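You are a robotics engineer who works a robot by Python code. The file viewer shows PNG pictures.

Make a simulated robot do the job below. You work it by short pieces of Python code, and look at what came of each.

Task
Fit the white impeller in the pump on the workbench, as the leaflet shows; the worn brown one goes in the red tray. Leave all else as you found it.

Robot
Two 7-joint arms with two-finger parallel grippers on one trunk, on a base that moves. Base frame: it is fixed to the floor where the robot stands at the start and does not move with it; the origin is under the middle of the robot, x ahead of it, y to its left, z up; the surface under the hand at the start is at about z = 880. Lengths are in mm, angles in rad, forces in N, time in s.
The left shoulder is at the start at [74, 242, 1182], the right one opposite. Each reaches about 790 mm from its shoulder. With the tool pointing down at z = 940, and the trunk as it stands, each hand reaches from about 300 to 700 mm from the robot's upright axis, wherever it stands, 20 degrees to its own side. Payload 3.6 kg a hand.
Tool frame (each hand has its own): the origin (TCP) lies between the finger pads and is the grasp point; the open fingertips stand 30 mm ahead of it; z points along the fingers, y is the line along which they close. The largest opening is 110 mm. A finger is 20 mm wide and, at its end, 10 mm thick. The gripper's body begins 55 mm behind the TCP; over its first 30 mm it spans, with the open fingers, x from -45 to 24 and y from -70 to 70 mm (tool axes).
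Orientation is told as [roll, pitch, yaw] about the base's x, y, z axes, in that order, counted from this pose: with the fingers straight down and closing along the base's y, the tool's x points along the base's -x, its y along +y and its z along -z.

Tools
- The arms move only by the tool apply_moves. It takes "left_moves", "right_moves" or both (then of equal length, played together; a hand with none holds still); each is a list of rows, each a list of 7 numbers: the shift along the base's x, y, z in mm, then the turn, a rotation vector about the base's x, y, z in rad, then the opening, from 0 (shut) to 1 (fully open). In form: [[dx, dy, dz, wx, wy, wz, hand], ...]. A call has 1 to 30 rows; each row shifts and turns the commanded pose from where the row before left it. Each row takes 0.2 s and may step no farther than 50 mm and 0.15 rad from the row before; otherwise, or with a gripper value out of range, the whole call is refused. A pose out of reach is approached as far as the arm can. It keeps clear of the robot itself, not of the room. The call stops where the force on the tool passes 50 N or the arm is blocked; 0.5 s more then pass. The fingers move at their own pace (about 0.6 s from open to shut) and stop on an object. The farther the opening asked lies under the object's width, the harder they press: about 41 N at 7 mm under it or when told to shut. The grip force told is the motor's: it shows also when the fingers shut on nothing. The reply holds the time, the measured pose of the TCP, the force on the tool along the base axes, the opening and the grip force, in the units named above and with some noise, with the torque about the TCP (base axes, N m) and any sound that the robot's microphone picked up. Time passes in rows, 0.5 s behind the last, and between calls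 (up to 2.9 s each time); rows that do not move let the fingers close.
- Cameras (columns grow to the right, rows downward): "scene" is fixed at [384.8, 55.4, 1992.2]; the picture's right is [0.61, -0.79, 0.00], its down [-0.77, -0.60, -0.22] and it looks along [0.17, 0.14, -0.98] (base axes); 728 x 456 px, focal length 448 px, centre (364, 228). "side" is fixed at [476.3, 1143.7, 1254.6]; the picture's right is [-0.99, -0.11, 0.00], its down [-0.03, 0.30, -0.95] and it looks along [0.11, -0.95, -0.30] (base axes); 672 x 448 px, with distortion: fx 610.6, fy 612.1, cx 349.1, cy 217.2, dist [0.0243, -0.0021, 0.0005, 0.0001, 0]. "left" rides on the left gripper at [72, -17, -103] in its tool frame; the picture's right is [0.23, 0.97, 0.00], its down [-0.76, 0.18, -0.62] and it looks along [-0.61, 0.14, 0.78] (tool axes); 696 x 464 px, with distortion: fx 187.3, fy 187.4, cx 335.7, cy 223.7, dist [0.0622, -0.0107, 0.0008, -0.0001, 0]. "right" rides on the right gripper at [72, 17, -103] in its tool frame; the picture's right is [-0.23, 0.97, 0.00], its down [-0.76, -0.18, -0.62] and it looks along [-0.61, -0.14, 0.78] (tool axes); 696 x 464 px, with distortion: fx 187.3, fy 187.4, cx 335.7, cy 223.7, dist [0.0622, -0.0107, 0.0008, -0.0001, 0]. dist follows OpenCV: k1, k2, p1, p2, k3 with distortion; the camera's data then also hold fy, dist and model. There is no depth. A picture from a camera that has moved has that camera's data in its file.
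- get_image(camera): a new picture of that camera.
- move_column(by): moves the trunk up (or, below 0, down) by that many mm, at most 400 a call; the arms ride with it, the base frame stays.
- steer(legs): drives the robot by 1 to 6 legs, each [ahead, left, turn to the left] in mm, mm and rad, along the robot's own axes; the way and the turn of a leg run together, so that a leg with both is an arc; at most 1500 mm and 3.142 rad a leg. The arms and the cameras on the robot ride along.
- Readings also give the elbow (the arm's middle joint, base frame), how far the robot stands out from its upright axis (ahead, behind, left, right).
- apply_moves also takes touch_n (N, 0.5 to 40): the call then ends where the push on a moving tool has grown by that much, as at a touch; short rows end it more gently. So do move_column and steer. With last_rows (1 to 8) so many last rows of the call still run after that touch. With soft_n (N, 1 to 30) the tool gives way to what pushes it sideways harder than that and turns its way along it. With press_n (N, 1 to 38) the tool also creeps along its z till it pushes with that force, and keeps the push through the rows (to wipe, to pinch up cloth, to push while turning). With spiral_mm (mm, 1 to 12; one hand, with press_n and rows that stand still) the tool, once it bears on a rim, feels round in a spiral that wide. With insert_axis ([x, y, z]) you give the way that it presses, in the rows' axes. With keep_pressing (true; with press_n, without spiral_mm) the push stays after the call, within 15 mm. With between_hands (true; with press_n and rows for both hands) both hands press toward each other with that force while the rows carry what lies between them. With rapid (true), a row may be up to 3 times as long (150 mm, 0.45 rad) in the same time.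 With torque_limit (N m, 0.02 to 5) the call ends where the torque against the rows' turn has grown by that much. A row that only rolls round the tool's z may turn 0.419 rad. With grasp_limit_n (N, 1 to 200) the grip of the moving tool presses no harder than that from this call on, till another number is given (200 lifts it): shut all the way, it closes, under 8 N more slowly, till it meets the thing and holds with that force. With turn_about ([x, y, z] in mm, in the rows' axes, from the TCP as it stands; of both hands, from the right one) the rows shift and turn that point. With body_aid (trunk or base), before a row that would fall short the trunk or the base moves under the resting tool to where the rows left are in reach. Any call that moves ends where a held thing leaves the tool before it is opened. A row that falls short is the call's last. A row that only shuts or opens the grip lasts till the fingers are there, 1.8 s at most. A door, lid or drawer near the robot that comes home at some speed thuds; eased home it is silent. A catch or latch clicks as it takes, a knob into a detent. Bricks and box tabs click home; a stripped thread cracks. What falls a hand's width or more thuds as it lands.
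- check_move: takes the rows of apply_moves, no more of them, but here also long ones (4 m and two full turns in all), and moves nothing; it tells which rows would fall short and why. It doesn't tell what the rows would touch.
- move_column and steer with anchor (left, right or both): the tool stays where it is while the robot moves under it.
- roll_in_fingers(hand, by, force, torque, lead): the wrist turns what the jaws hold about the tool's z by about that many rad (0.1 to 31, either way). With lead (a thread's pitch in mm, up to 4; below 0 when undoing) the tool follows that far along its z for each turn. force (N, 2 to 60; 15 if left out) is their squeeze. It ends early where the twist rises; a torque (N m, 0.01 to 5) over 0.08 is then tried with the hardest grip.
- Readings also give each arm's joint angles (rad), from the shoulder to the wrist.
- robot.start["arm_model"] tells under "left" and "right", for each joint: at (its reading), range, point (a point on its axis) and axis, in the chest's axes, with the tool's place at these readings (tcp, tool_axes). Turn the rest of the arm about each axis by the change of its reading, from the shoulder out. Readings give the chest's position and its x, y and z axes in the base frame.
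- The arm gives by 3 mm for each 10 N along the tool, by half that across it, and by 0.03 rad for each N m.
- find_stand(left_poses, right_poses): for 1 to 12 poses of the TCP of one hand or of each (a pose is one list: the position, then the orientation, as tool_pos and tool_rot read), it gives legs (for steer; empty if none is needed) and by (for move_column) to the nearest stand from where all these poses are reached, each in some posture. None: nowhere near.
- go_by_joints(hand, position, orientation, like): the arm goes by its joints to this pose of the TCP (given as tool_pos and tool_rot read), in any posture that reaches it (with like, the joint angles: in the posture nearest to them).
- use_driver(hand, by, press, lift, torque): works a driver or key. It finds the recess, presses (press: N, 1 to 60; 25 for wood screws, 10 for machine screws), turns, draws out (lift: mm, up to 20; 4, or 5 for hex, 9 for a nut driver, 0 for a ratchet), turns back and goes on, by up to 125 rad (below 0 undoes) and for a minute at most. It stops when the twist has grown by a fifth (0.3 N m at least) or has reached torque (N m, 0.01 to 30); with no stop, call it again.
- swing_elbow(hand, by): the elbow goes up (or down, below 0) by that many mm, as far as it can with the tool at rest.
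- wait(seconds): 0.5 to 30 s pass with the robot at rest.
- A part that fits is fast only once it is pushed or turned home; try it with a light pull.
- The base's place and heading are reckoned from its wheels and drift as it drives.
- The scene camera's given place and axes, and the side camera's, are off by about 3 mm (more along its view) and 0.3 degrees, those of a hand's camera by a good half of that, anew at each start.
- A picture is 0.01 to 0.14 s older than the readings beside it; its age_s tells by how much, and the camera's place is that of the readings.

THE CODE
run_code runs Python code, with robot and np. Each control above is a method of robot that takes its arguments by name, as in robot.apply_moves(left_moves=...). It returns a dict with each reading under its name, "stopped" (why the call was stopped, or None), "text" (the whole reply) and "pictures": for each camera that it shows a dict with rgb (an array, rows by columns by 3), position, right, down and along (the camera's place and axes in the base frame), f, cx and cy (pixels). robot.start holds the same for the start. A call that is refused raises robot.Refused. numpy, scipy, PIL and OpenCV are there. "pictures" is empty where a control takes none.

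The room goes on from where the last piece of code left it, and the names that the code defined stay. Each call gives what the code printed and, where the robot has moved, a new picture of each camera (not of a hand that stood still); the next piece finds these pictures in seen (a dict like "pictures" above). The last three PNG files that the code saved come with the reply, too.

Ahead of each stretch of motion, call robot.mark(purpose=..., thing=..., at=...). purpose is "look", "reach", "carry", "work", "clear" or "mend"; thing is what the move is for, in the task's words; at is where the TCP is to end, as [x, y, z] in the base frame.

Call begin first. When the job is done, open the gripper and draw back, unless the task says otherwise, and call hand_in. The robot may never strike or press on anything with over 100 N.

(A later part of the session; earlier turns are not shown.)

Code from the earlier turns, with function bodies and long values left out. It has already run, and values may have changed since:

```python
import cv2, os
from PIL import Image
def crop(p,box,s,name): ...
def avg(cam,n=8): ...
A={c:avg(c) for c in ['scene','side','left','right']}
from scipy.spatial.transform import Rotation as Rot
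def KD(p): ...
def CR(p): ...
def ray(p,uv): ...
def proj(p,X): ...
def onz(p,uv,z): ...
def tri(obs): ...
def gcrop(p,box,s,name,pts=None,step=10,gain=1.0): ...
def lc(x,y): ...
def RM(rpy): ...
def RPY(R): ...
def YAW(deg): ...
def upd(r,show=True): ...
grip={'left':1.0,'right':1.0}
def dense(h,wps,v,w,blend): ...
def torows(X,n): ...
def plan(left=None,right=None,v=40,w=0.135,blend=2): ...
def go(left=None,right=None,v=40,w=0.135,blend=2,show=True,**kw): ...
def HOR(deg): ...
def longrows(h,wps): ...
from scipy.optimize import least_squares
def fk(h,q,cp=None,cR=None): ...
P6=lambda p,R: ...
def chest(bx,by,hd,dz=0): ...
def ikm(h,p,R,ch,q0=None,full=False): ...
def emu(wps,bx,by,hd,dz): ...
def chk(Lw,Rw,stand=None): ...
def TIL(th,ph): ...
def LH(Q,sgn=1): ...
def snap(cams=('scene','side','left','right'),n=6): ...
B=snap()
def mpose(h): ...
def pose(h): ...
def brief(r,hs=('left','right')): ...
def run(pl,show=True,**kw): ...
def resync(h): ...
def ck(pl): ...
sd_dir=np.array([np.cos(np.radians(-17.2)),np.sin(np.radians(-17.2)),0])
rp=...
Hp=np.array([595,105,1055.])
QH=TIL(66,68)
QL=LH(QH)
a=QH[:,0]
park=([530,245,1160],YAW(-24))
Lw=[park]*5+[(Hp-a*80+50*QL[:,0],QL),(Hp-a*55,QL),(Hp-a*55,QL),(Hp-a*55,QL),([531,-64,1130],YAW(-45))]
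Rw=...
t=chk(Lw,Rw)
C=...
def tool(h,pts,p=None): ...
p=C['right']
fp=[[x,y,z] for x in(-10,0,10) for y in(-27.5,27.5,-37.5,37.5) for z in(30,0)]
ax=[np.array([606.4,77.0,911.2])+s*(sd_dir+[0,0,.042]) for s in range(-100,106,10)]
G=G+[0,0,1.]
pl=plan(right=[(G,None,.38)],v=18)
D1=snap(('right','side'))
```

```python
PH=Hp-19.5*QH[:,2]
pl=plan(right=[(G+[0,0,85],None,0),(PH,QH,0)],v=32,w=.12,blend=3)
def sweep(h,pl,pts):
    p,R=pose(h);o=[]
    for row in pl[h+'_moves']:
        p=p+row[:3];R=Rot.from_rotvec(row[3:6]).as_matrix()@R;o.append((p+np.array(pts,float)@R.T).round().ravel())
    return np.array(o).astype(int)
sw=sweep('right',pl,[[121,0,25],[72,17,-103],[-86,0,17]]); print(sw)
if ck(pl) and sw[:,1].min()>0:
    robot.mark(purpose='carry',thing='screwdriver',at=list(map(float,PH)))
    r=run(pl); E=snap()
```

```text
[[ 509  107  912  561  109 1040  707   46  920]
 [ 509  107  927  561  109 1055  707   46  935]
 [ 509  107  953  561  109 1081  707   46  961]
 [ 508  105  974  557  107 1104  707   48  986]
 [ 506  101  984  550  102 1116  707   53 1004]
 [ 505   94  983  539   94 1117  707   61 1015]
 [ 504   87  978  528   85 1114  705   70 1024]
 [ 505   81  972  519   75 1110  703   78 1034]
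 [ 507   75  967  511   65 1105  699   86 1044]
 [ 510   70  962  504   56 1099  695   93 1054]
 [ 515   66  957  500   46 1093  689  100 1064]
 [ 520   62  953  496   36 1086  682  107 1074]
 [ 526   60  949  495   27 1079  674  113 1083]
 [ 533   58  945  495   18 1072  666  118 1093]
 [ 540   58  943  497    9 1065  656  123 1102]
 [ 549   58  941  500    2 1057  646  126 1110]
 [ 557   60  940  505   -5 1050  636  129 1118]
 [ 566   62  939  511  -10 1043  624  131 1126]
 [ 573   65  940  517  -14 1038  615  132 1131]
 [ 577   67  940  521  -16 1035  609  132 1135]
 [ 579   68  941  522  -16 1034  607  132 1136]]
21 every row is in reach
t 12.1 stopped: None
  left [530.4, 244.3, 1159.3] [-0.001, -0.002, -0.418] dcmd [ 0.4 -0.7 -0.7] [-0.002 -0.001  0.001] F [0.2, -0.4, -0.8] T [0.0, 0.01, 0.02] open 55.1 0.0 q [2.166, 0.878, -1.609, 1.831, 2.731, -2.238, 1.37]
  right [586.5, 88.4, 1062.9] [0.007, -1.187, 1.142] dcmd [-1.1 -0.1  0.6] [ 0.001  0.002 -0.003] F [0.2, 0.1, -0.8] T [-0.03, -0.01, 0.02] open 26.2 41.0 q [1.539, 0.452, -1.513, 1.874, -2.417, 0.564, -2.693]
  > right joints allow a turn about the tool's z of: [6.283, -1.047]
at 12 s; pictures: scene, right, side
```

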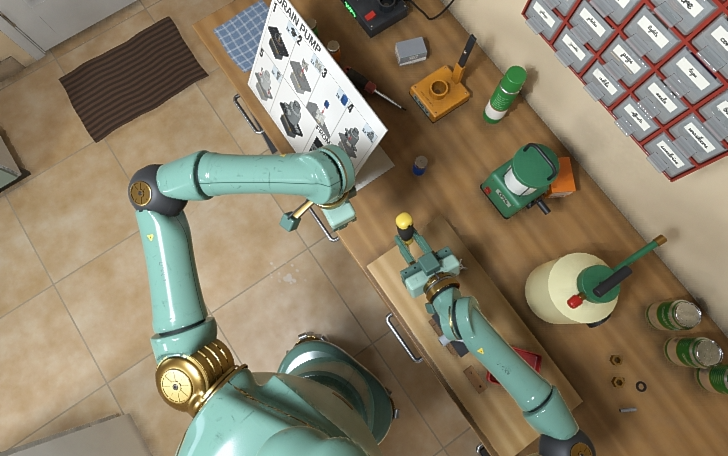

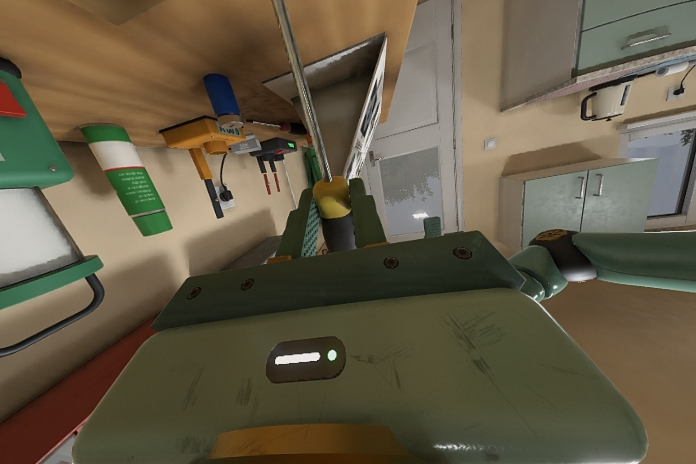

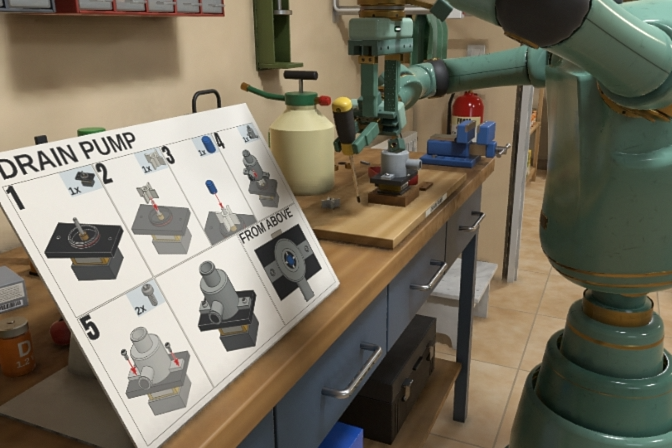

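```python
axr=[[x,0,20.3+.042*(x-19)] for x in (121,80,40,19,-20,-50,-70,-85)]
AX=tool('right',axr); print(AX.round(1))
gcrop(E['side'],(320,85,400,215),8,'a.png',pts=AX,gain=1.3)
gcrop(E['scene'],(380,200,440,275),12,'b.png',pts=AX)
im1=gcrop(E['right'],(250,0,400,260),4,None,pts=AX,gain=1.5); im2=gcrop(D1['right'],(250,0,400,260),4,None); im3=gcrop(E['left'],(150,100,300,360),4,None,pts=AX)
def hcat(ims,name):
    W=sum(i.width for i in ims);Hh=max(i.height for i in ims);o=Image.new('RGB',(W,Hh));x=0
    for i in ims:o.paste(i,(x,0));x+=i.width
    o.save(name)
hcat([im1,im2,im3],'c.png')
```

```text
[[ 578.5   67.9  940.9]
 [ 584.1   80.5  979.6]
 [ 589.5   92.7 1017.3]
 [ 592.4   99.2 1037.1]
 [ 597.7  111.1 1073.9]
 [ 601.8  120.3 1102.1]
 [ 604.6  126.5 1121. ]
 [ 606.6  131.1 1135.1]]
at 12 s; pictures: a.png, b.png, c.png
```

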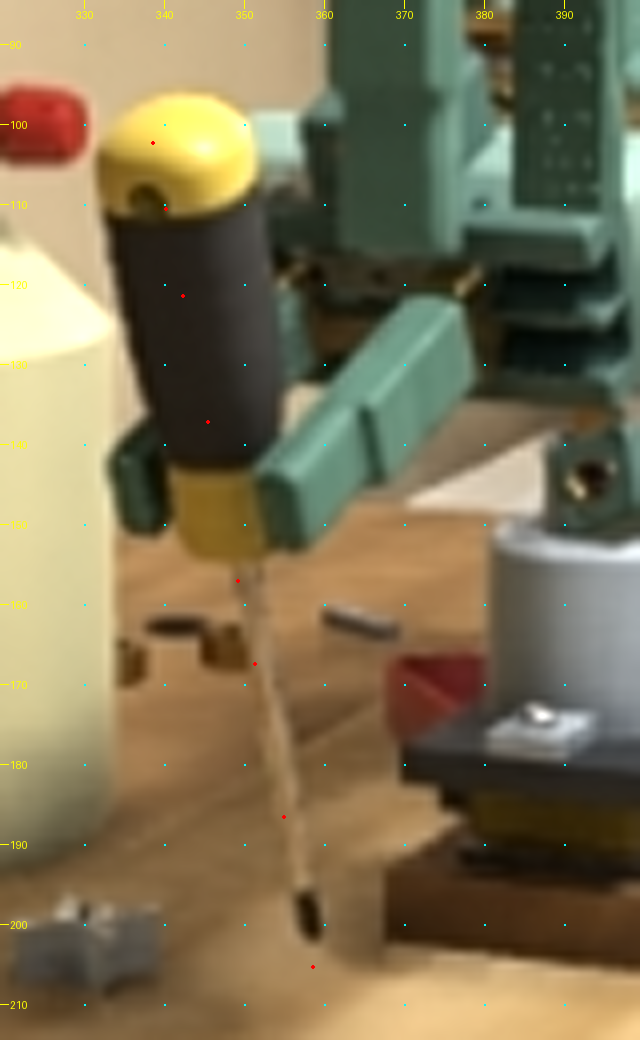

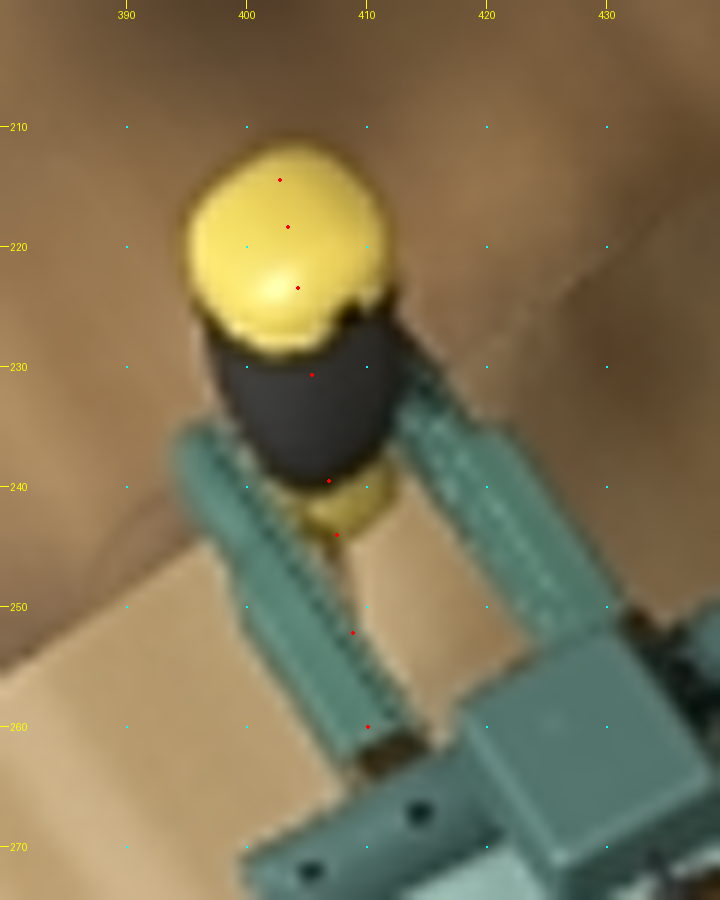

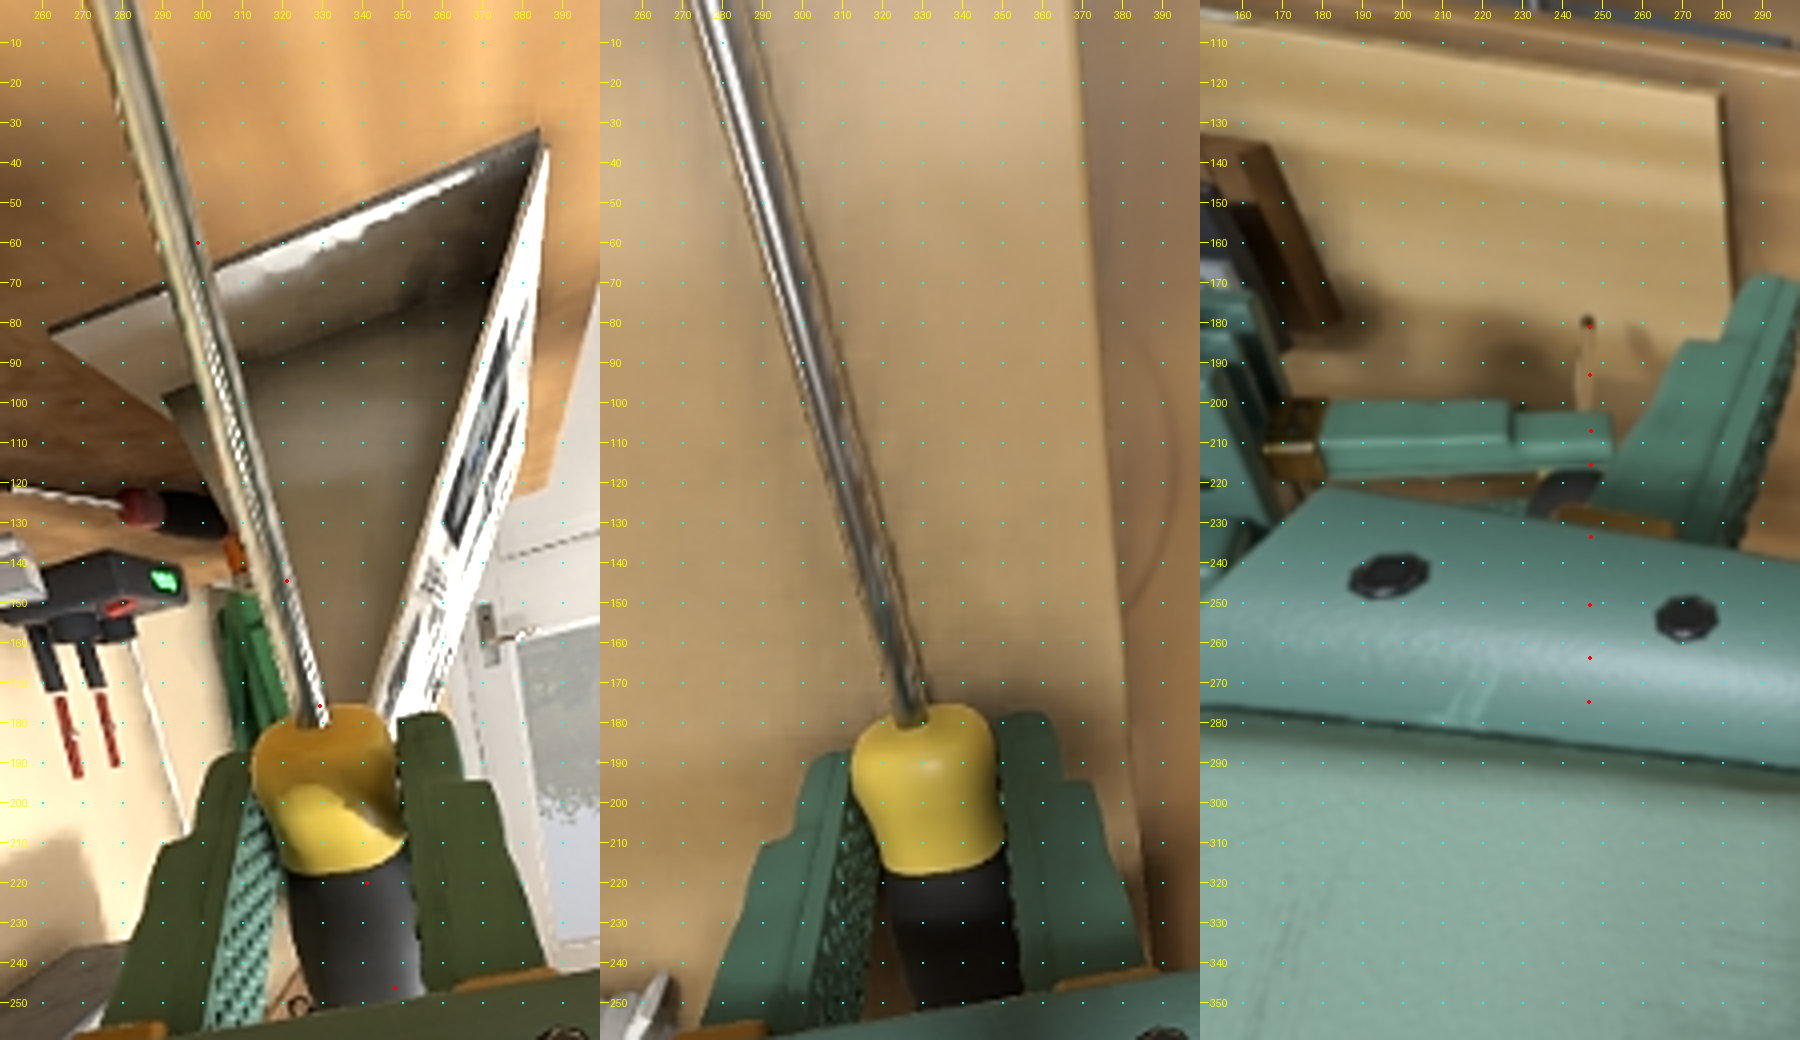

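```python
for c in A: A[c]['cam']=c; A[c]['tcp']={'left':(np.array([452.4,77.8,1131.]),YAW(0)),'right':(np.array([409.4,-240.5,1193.2]),YAW(0))}
for c in B: B[c]['tcp']={'left':(np.array([531.7,77.2,1131.]),YAW(-.05)),'right':(np.array([488.5,-241.,1192.3]),YAW(-.05))}
MT0={'left':np.array([72.,-17,-103]),'right':np.array([72.,17,-103])}
MR0={}
for h,vs in(('left',[A,B,C]),('right',[A,B,C,D1,E])):
    Ms=[(CR(v[h])@v[h]['tcp'][h][1]).T for v in vs]; m=Rot.from_matrix(Ms).mean(); MR0[h]=m.as_matrix()
    print(h,MR0[h].T.round(4)); 
    for v,M in zip(vs,Ms): print('  ',(Rot.from_matrix(M)*m.inv()).as_rotvec().round(4),(v[h]['tcp'][h][1].T@(v[h]['position']-v[h]['tcp'][h][0])).round(1))
OBS=[]  # (view,name,uv,sigma)
def ob(v,sig=.4,**k):
    for n,uv in k.items(): OBS.append((v,n,np.array(uv,float),sig))
ob(A['scene'],scrR=(470.6,344),scrL=(446.6,310.8),holeL=(470.6,372.3),holeR=(480,386),top=(464.8,327),imp=(459,266),pFL=(431,316),pFR=(460.7,356.7),pBL=(454.7,298.5),tip=(378.4,275),corner=(366,265.8),eLF=(440,310),eLB=(447.7,304.5),eRB=(476.6,344.8),eRF=(469,350.7))
ob(A['side'],scrL=(387,173.3),top=(394.8,139),imp=(330,198.5),tip=(394.2,228.5),corner=(392.5,239.5),pFL=(400.5,180.3),pBL=(369.5,178),nFLb=(404.8,206))
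ob(A['right'],scrR=(393.8,174.8),holeL=(362.5,146.8),holeR=(344.6,145.8),tip=(532.5,131),corner=(554,124.3),eRF=(389.3,168.4),eRB=(386.8,179.3),eLF=(448,171.5))
ob(A['left'],scrR=(156,138),scrL=(229.7,171.7),holeL=(134.7,81),holeR=(99.4,61.8),imp=(262.5,216.6),tip=(344.2,169),corner=(364,172.2),pFR=(151.3,106.3),eRF=(148.7,126.2),eRB=(149.2,140.8))
ob(B['right'],scrR=(393.2,129.8),holeL=(356.8,99.8),holeR=(335.9,98.3),tip=(555,77),corner=(580,69.3),imp=(447,178.8),pFL=(462.8,107.6),pFR=(390.8,102.8),pBR=(380.3,149.8),eRF=(387.8,121.5),eRB=(384.7,136),eLF=(455.3,125.4),top=(437.2,143))
ob(B['left'],scrL=(222.4,113),tip=(358.3,120.5),corner=(381.2,126.2),pFL=(243.2,88.3),pBL=(230.6,141.3),pFR=(121,13),eLF=(235.2,108.5),eLB=(231.3,125.2),eRF=(119.4,42.2))
ob(C['right'],scrL=(80.3,196.7),pFL=(52,135),pBL=(152.5,224.3),eLF=(85,177.6),eLB=(115.2,204.3),nFLb=(114.8,109.4))
FOBS=[] # (hand, tool point, uv)
FOBS+=[('right',[10,-27.5,30],(295.3,190.7)),('right',[10,27.5,30],(367.6,174.7)),('right',[-10,-27.5,30],(303.4,210))]
def projc(p,c):
    x=c[:,0]/c[:,2];y=c[:,1]/c[:,2];K,D=KD(p);r2=x*x+y*y;k=1+D[0]*r2+D[1]*r2*r2
    return np.c_[K[0,0]*(x*k+2*D[2]*x*y+D[3]*(r2+2*x*x))+K[0,2],K[1,1]*(y*k+D[2]*(r2+2*y*y)+2*D[3]*x*y)+K[1,2]]
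RV=lambda v:cv2.Rodrigues(np.array(v,float))[0]
def BA(verbose=True):
    global PT,MT,MRd,FIX
    names=sorted({o[1] for o in OBS}); views=[]
    for o in OBS:
        if o[0]['cam'] in MT0 and not any(o[0] is v for v in views): views.append(o[0])
    X0=[tri([(o[0],o[2]) for o in OBS if o[1]==n])[0] for n in names]
    ci={'scene':0,'side':6,'left':12,'right':18}; nv=len(views)
    def cam(x,v):
        c=v['cam'];d=x[ci[c]:ci[c]+6]
        if c not in MT0: return v['position']+d[:3],RV(d[3:]/1e3)@CR(v).T
        i=[k for k,w in enumerate(views) if w is v][0]; e=x[24+6*i:30+6*i]
        p,R=v['tcp'][c]; R=RV(e[3:]/1e3)@R
        return p+e[:3]+R@(MT0[c]+d[:3]),R@RV(d[3:]/1e3)@MR0[c]
    allv=[]
    for o in OBS:
        if not any(o[0] is v for v in allv): allv.append(o[0])
    grp=[(v,[names.index(o[1]) for o in OBS if o[0] is v],np.array([o[2] for o in OBS if o[0] is v]),np.array([o[3] for o in OBS if o[0] is v])) for v in allv]
    def res(x):
        X=x[24+6*nv:].reshape(-1,3);r=[]
        for v,ix,uv,sg in grp:
            o,M=cam(x,v); r.append(((projc(v,(X[ix]-o)@M)-uv)/sg[:,None]).ravel())
        r.append(x[:24]/np.array([3,3,4,5,5,5]*2+[1.6,1.6,1.6,3,3,3]*2))
        for i,v in enumerate(views):
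            e=x[24+6*i:30+6*i];c=v['cam'];p,R=v['tcp'][c];R2=RV(e[3:]/1e3)@R
            r.append(e/np.array([v.get('sp',.7)]*3+[2.5]*3)); r.append((p+e[:3]+R2@MT0[c]-v['position'])/1.0)
            r.append(cv2.Rodrigues(R2@MR0[c]@CR(v))[0].ravel()/.0012)
        for h,pt,uv in FOBS:
            d=x[ci[h]:ci[h]+6]; r.append((projc(A[h],(np.array([pt],float)-MT0[h]-d[:3])@(RV(d[3:]/1e3)@MR0[h]))[0]-uv)/np.array([.5,1.5]))
        return np.concatenate(r)
    s=least_squares(res,np.r_[np.zeros(24+6*nv),np.ravel(X0)],loss='soft_l1',f_scale=2); x=s.x
    X=x[24+6*nv:].reshape(-1,3); PT=dict(zip(names,X))
    MT={h:MT0[h]+x[ci[h]:ci[h]+3] for h in MT0}; MRd={h:RV(x[ci[h]+3:ci[h]+6]/1e3)@MR0[h] for h in MT0}
    FIX={c:cam(x,A[c]) for c in('scene','side')}
    for v in views: v['fit']=cam(x,v)
    if verbose:
        for c in ci: print(c,x[ci[c]:ci[c]+6].round(1))
        for i,v in enumerate(views): print(' view',v['cam'],x[24+6*i:30+6*i].round(1))
        for n in names: print(n,PT[n].round(1))
        for v,ix,uv,sg in grp:
            o,M=cam(x,v); e=np.linalg.norm(projc(v,(X[ix]-o)@M)-uv,axis=1); print(v['cam'],'rms',np.sqrt((e**2).mean()).round(2),[(names[i],round(float(k),1)) for i,k in zip(ix,e) if k>.8])
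def cal(v,usefit=True):
    c=v['cam'];q=dict(v)
    if c in FIX:o,M=FIX[c]
    elif usefit and 'fit' in v:o,M=v['fit']
    else:
        p,R=v['tcp'][c];o,M=p+R@MT[c],R@MRd[c]
    q.update(position=o,right=M[:,0],down=M[:,1],along=M[:,2]);return q
BA()
hcat([gcrop(cal(E['side']),(320,85,400,215),8,None,pts=AX,gain=1.3),gcrop(cal(E['scene']),(380,200,440,275),12,None,pts=AX),gcrop(cal(E['right']),(260,0,380,260),4,None,pts=AX,gain=1.5)],'a.png')
```

```text
left [[ 0.2271  0.9739  0.0014]
 [-0.7618  0.1785 -0.6227]
 [-0.6067  0.1403  0.7825]]
   [-0.0014 -0.0005 -0.0003] [  70.2  -16.6 -101.8]
   [-0.0017  0.0014  0.0005] [  71.9  -17.2 -103.5]
   [ 0.0031 -0.0009 -0.0002] [  73.4  -17.7 -101.7]
right [[-0.2279  0.9737  0.0011]
 [-0.763  -0.1779 -0.6215]
 [-0.6049 -0.1425  0.7834]]
   [-0.0015  0.0003 -0.0025] [  72.2   16.2 -104.2]
   [-0.0008 -0.0009 -0.0014] [  73.1   17.3 -103. ]
   [-0.0011 -0.0023  0.001 ] [  72.1   15.8 -102.6]
   [0.0013 0.0027 0.    ] [  72.5   17.3 -104.8]
   [0.0022 0.0002 0.0029] [  72.3   17.5 -104.1]
scene [ 0.6 -0.7 -3.   1.2 -2.9 -4.6]
side [ 0.  -0.8 -1.8  5.9 -2.8 -0.2]
left [-2.1 -0.9  0.4 -0.9 -2.5 -0.8]
right [-0.5  2.3  2.7  1.  -2.4  4.4]
 view right [ 0.6 -0.3  0.6  1.  -0.3  1.8]
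 view left [ 0.5  0.5 -0.3  1.2 -0.3  0.9]
 view right [-0.5 -0.1  0.4  0.4 -0.7  1.1]
 view left [ 0.3 -0.5  0.   1.4  0.9 -0.9]
 view right [-0.9  0.3 -0.5  0.7 -1.9 -1.2]
corner [512.9 145.6 896.2]
eLB [547.6 -60.2 958.3]
eLF [528.1 -54.2 957.2]
eRB [ 515.3 -163.1  959.4]
eRF [ 495.7 -157.2  959.3]
holeL [ 462.3 -196.7  905.8]
holeR [ 451.8 -230.9  905.4]
imp [646.8 -34.1 915.4]
nFLb [497.3 -50.  898.8]
pBL [570.6 -66.2 952.1]
pBR [-129.  -452.1 2825. ]
pFL [506.  -45.6 952.3]
pFR [ 473.  -150.5  954.1]
scrL [534.4 -66.7 961.9]
scrR [ 507.7 -150.6  963.3]
tip [512.1 106.9 903.9]
top [ 521.6 -108.  1025.1]
scene rms 0.33 []
side rms 0.34 []
right rms 0.35 []
left rms 0.29 []
right rms 0.32 []
left rms 0.62 [('pFL', 1.5)]
right rms 0.28 []
at 12 s; pictures: a.png
```

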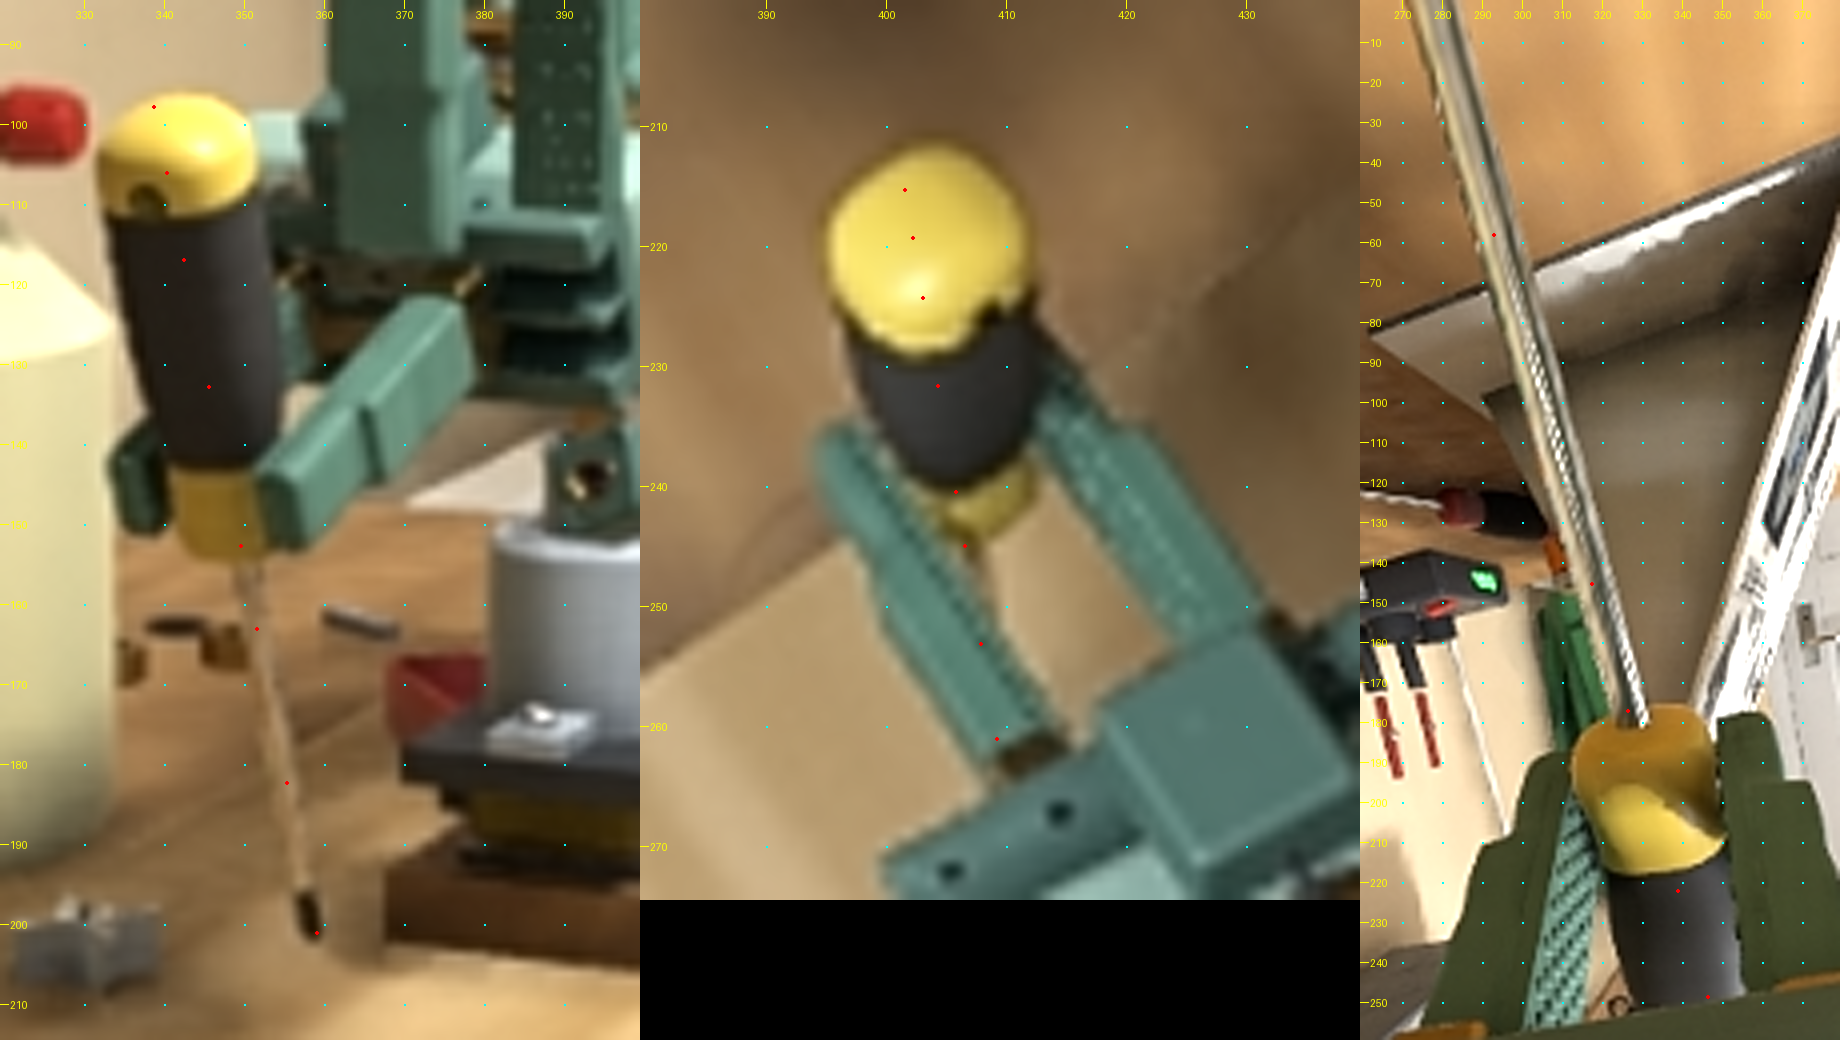

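```python
OBS[:]=[o for o in OBS if o[1]!='pBR']
def axpt(x): return tool('right',[x,-.006*x,19+.05*(x-19)])[0]
z=axpt(100)-axpt(0); z/=np.linalg.norm(z); y=QH[:,2]-z*(QH[:,2]@z); y/=np.linalg.norm(y); QL=np.c_[np.cross(y,z),y,z]
PL=axpt(-50)
pl=plan(left=[(PL+60*QL[:,0]-25*z,QL,.55),(PL,QL,.5)],v=25,blend=2)
if ck(pl):
    robot.mark(purpose='reach',thing='screwdriver',at=list(map(float,PL)))
    r=run(pl); F=snap()
    LA=tool('left',[[0,0,k] for k in(-36,0,30,69,100,140,171)])
    hcat([gcrop(cal(F['side']),(315,70,385,215),7,None,pts=LA,gain=1.3),gcrop(cal(F['left']),(260,100,420,270),6,None,pts=LA,gain=1.3)],'a.png')
    gcrop(cal(F['right']),(270,120,400,270),6,'b.png',pts=LA,gain=1.7)
```

```text
9 every row is in reach
t 14.3 stopped: None
  left [600.6, 116.9, 1101.1] [-0.334, -0.005, -0.42] dcmd [-0.3 -2.  -1.7] [ 0.     0.001 -0.003] F [1.0, -0.3, 0.4] T [0.01, 0.01, 0.02] open 55.9 0.2 q [1.854, 0.559, -1.457, 1.463, 2.587, -1.946, 1.162]
  right [586.6, 88.2, 1062.8] [0.011, -1.183, 1.141] dcmd [-1.  -0.3  0.5] [-0.002  0.005 -0.001] F [1.2, 0.7, -0.6] T [0.0, 0.02, 0.01] open 26.2 41.4 q [1.538, 0.452, -1.508, 1.874, -2.416, 0.569, -2.698]
  > left joints allow a turn about the tool's z of: [4.887, -2.269]
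at 14 s; pictures: scene, left, side, a.png, b.png
```

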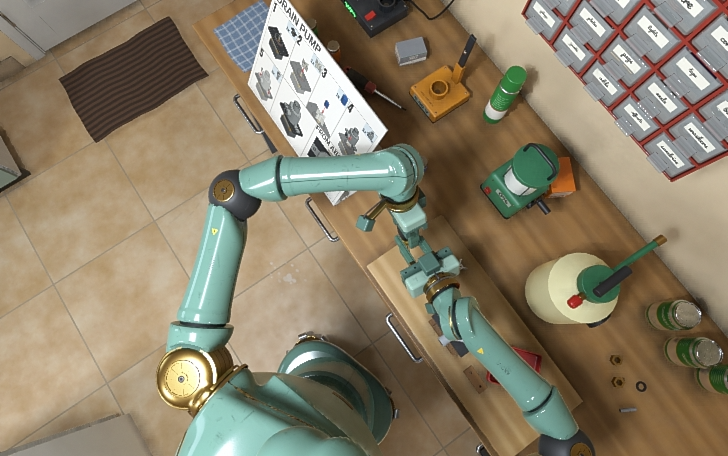

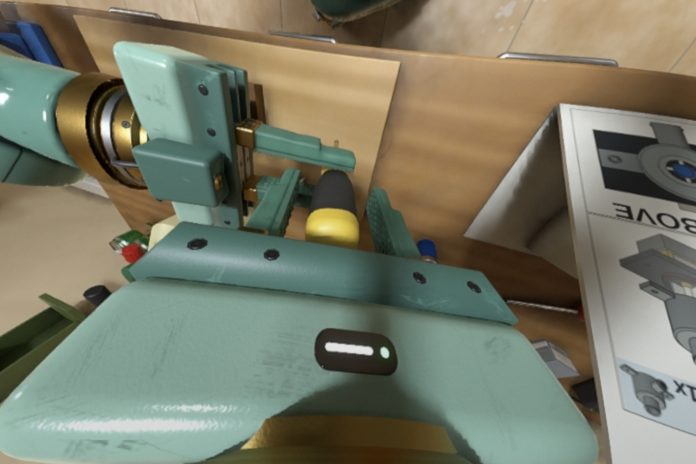

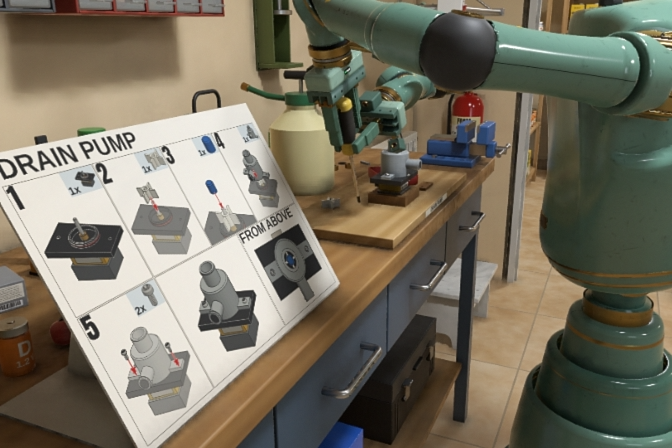

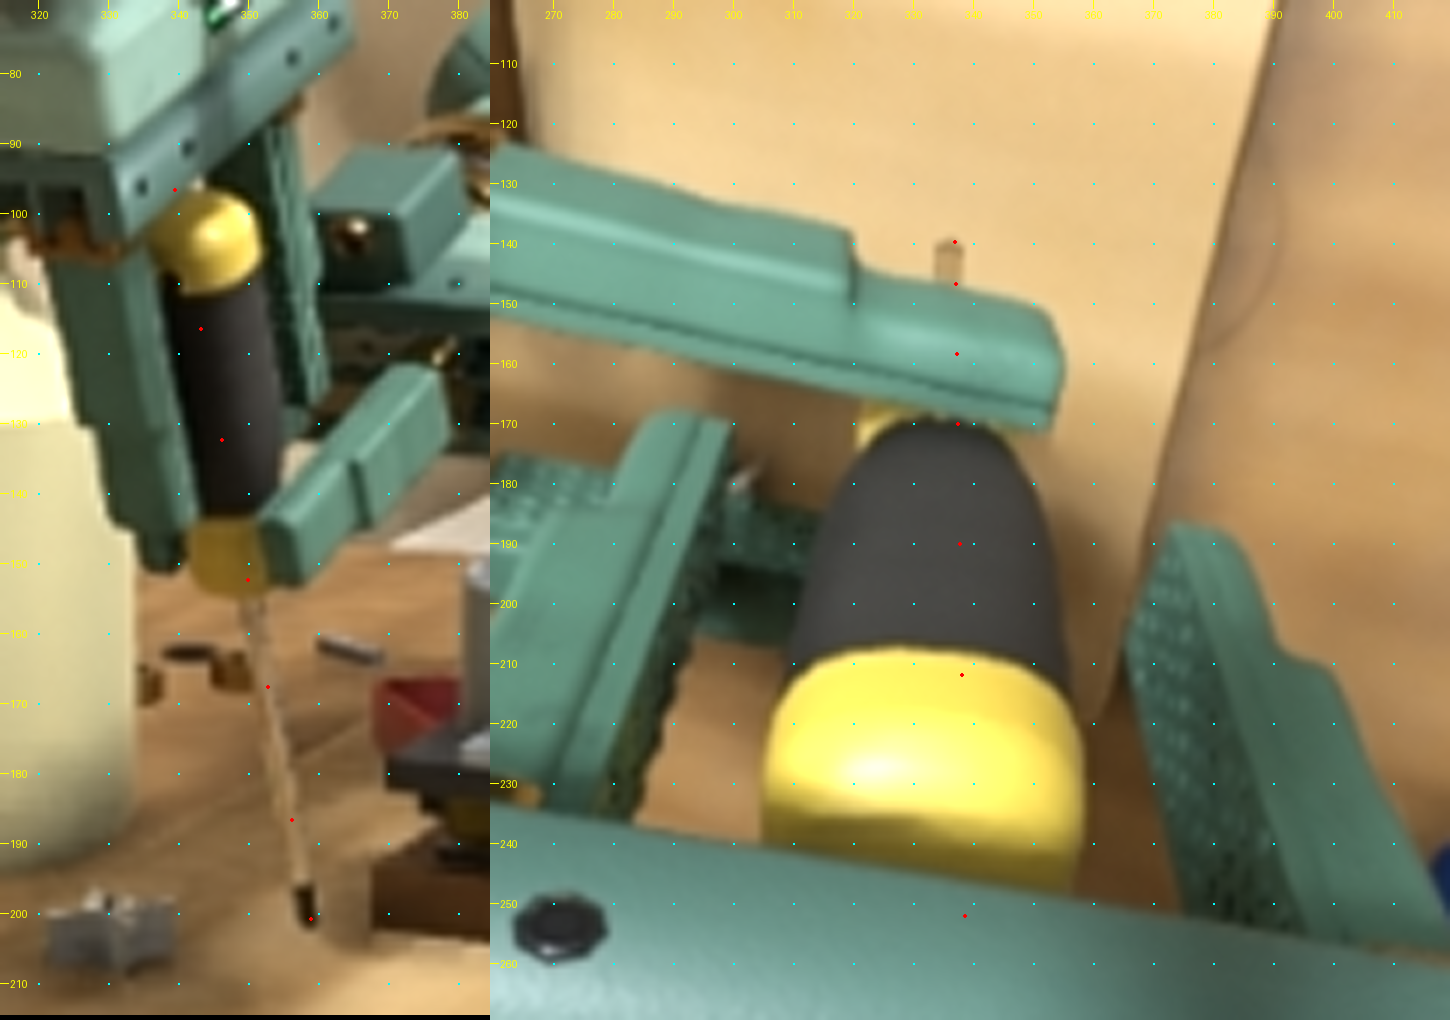

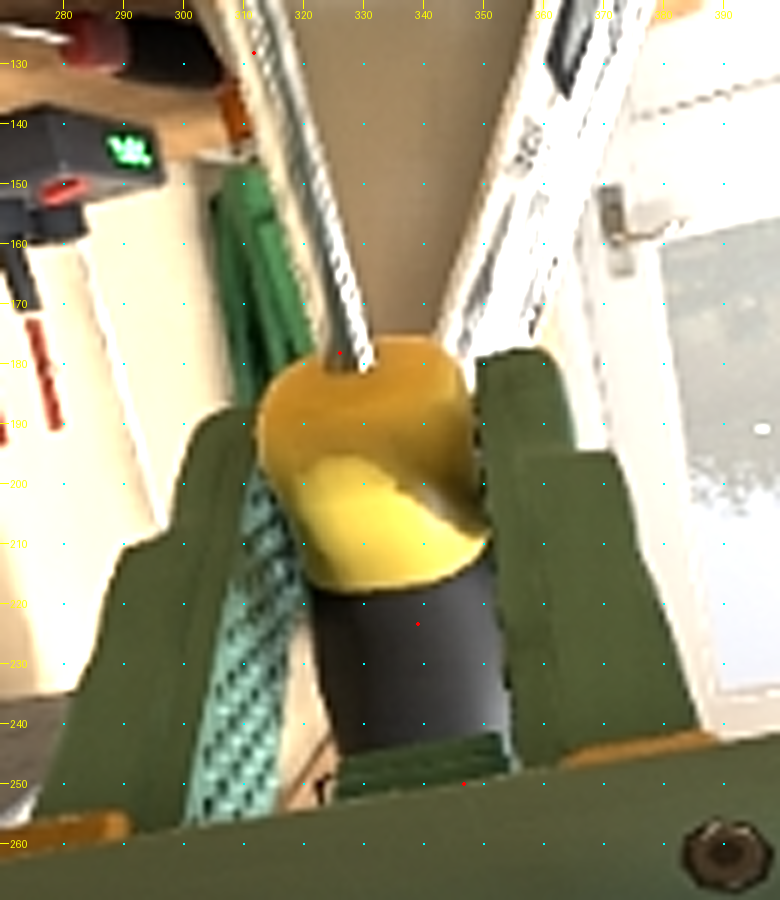

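```python
FOBS+=[('left',[10,-27.8,30],(299.7,170.3)),('left',[10,27.8,30],(373,186)),('left',[-10,27.8,30],(365.5,206))]
BA(False); print(MT)
def tray(h,uv):
    K,D=KD(A[h]); n=cv2.undistortPointsIter(np.array([[uv]],float),K,D,None,None,(3,100,1e-10))[0,0]
    d=MRd[h]@[n[0],n[1],1]; return MT[h],d/np.linalg.norm(d)
def tpl(h,uv,ax,val):
    o,d=tray(h,uv); return (o+d*(val-o[ax])/d[ax]).round(1)
def tproj(h,pts): return projc(A[h],(np.atleast_2d(np.array(pts,float))-MT[h])@MRd[h]).round(1)
for h,pt,uv in FOBS: print(h,pt,tpl(h,uv,2,30))
def cyl(h,a,b):
    # axis along tool z at x=0: returns y, radius from the two silhouette rays
    o,d1=tray(h,a);_,d2=tray(h,b);d1=d1[:2]/np.linalg.norm(d1[:2]);d2=d2[:2]/np.linalg.norm(d2[:2]);m=d1+d2;m/=np.linalg.norm(m)
    t=-o[0]/m[0]; return round(o[1]+t*m[1],1),round(t*abs(m[0]*d1[1]-m[1]*d1[0]),1)
print(cyl('left',(304.7,232),(358.4,236)),cyl('left',(310.6,200),(354.8,204)),cyl('left',(333.5,144),(338.2,144)))
print(tpl('left',(336,139.3),2,165))
print(tpl('right',(325.3,245.3),0,-20),tpl('right',(353,241),0,-20))
gcrop(F['right'],(300,215,380,265),14,'a.png',gain=2.5)
```

```text
{'left': array([  69.6993944 ,  -15.51544427, -102.00799545]), 'right': array([ 71.53800574,  19.1061003 , -99.84462457])}
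right [10, -27.5, 30] [  9.9 -27.7  30. ]
right [10, 27.5, 30] [10.  28.4 30. ]
right [-10, -27.5, 30] [ -8.6 -27.7  30. ]
left [10, -27.8, 30] [  9.5 -28.8  30. ]
left [10, 27.8, 30] [ 9.8 27.8 30. ]
left [-10, 27.8, 30] [-9.  28.1 30. ]
(np.float64(-1.9), np.float64(14.9)) (np.float64(-1.8), np.float64(15.3)) (np.float64(0.3), np.float64(3.0))
[1.70e+00 1.00e-01 1.65e+02]
[-20.  -10.4  -4.4] [-20.    9.7  -4.8]
at 14 s; pictures: a.png
```

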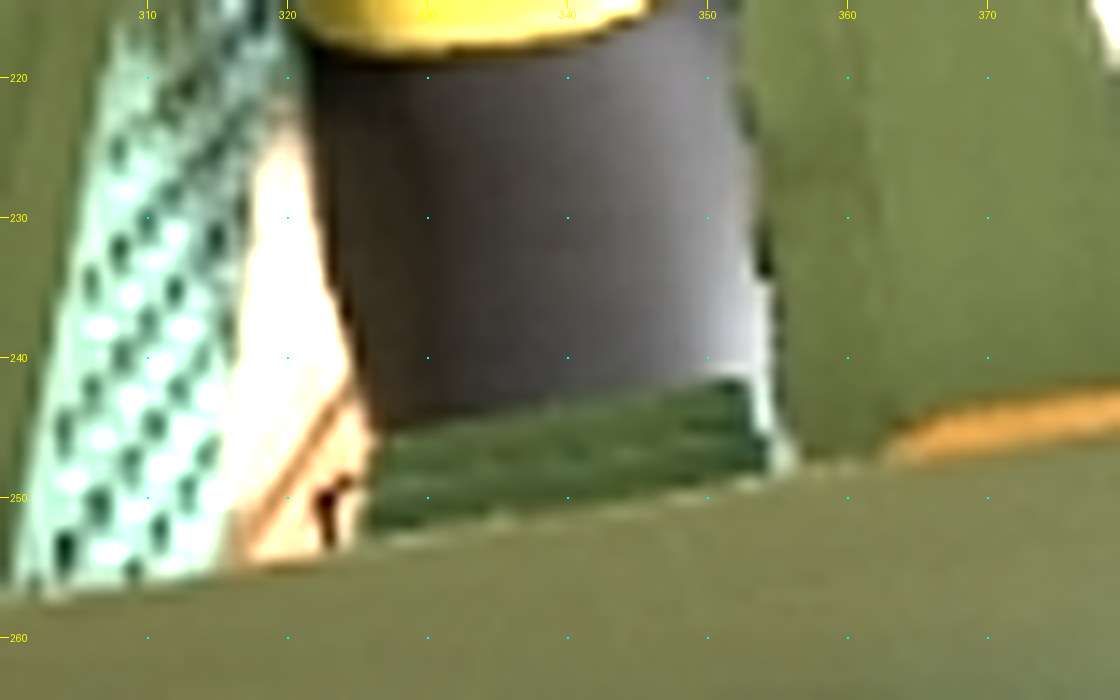

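```python
robot.mark(purpose='reach',thing='screwdriver',at=list(map(float,PL)))
d=-1.5*QL[:,1]-1.5*QL[:,2]; w=-0.012*QL[:,0]
r=run({'left_moves':[[*map(float,d),*map(float,w),.36],[0]*6+[.3],[0]*7,[0]*7]})
HO={'left':pose('left'),'right':pose('right')}
if 25<r['left_opening']<34 and r['left_grip_force']>35:
    tgt=PH-40*QH[:,2]
    robot.mark(purpose='clear',thing='screwdriver',at=list(map(float,tgt)))
    grip['right']=.42
    pl=plan(right=[(tgt,None,.42)],v=20); pl['right_moves']=[[0]*6+[.42]]+pl['right_moves']
    r=run(pl); H1=snap()
    LA=tool('left',[[0,0,k] for k in(-36,0,30,69,100,140,171)])
    hcat([gcrop(cal(H1['side']),(315,70,385,215),7,None,pts=LA,gain=1.3),gcrop(cal(H1['left']),(290,120,390,270),7,None,pts=LA,gain=1.1),gcrop(cal(H1['right']),(260,0,400,260),4,None,pts=LA,gain=1.5)],'a.png')
```

```text
t 15.6 stopped: None
  left [599.9, 116.5, 1104.0] [-0.32, -0.002, -0.421] dcmd [-0.6 -1.5 -0.7] [ 0.003  0.002 -0.004] F [0.4, 1.9, 0.3] T [0.07, -0.05, -0.02] open 28.9 40.7 q [1.868, 0.55, -1.464, 1.459, 2.592, -1.957, 1.175]
  right [587.4, 88.1, 1061.5] [0.011, -1.186, 1.137] dcmd [-0.2 -0.4 -0.8] [ 0.001  0.004 -0.005] F [-0.2, -1.0, -0.3] T [0.04, 0.03, 0.03] open 26.2 40.8 q [1.538, 0.454, -1.508, 1.876, -2.416, 0.569, -2.698]
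  > left_mean force: [-0.07, 0.75, 0.05]
  > right_mean force: [-0.21, -0.56, -0.43]
  > left joints allow a turn about the tool's z of: [4.887, -2.269]
t 17.4 stopped: None
  left [599.8, 116.3, 1103.9] [-0.321, -0.002, -0.421] dcmd [-0.7 -1.7 -0.8] [ 0.002  0.003 -0.004] F [0.0, -0.7, 0.0] T [-0.01, -0.04, 0.02] open 28.9 41.2 q [1.866, 0.55, -1.464, 1.459, 2.594, -1.955, 1.175]
  right [572.9, 55.1, 1079.0] [0.014, -1.185, 1.135] dcmd [0.3 0.5 1.7] [ 0.001  0.006 -0.004] F [-0.2, -0.7, 0.6] T [0.02, 0.01, 0.0] open 46.3 0.0 q [1.569, 0.571, -1.501, 1.995, -2.374, 0.579, -2.704]
  > right joints allow a turn about the tool's z of: [6.283, -1.222]
at 17 s; pictures: scene, right, left, side, a.png
```

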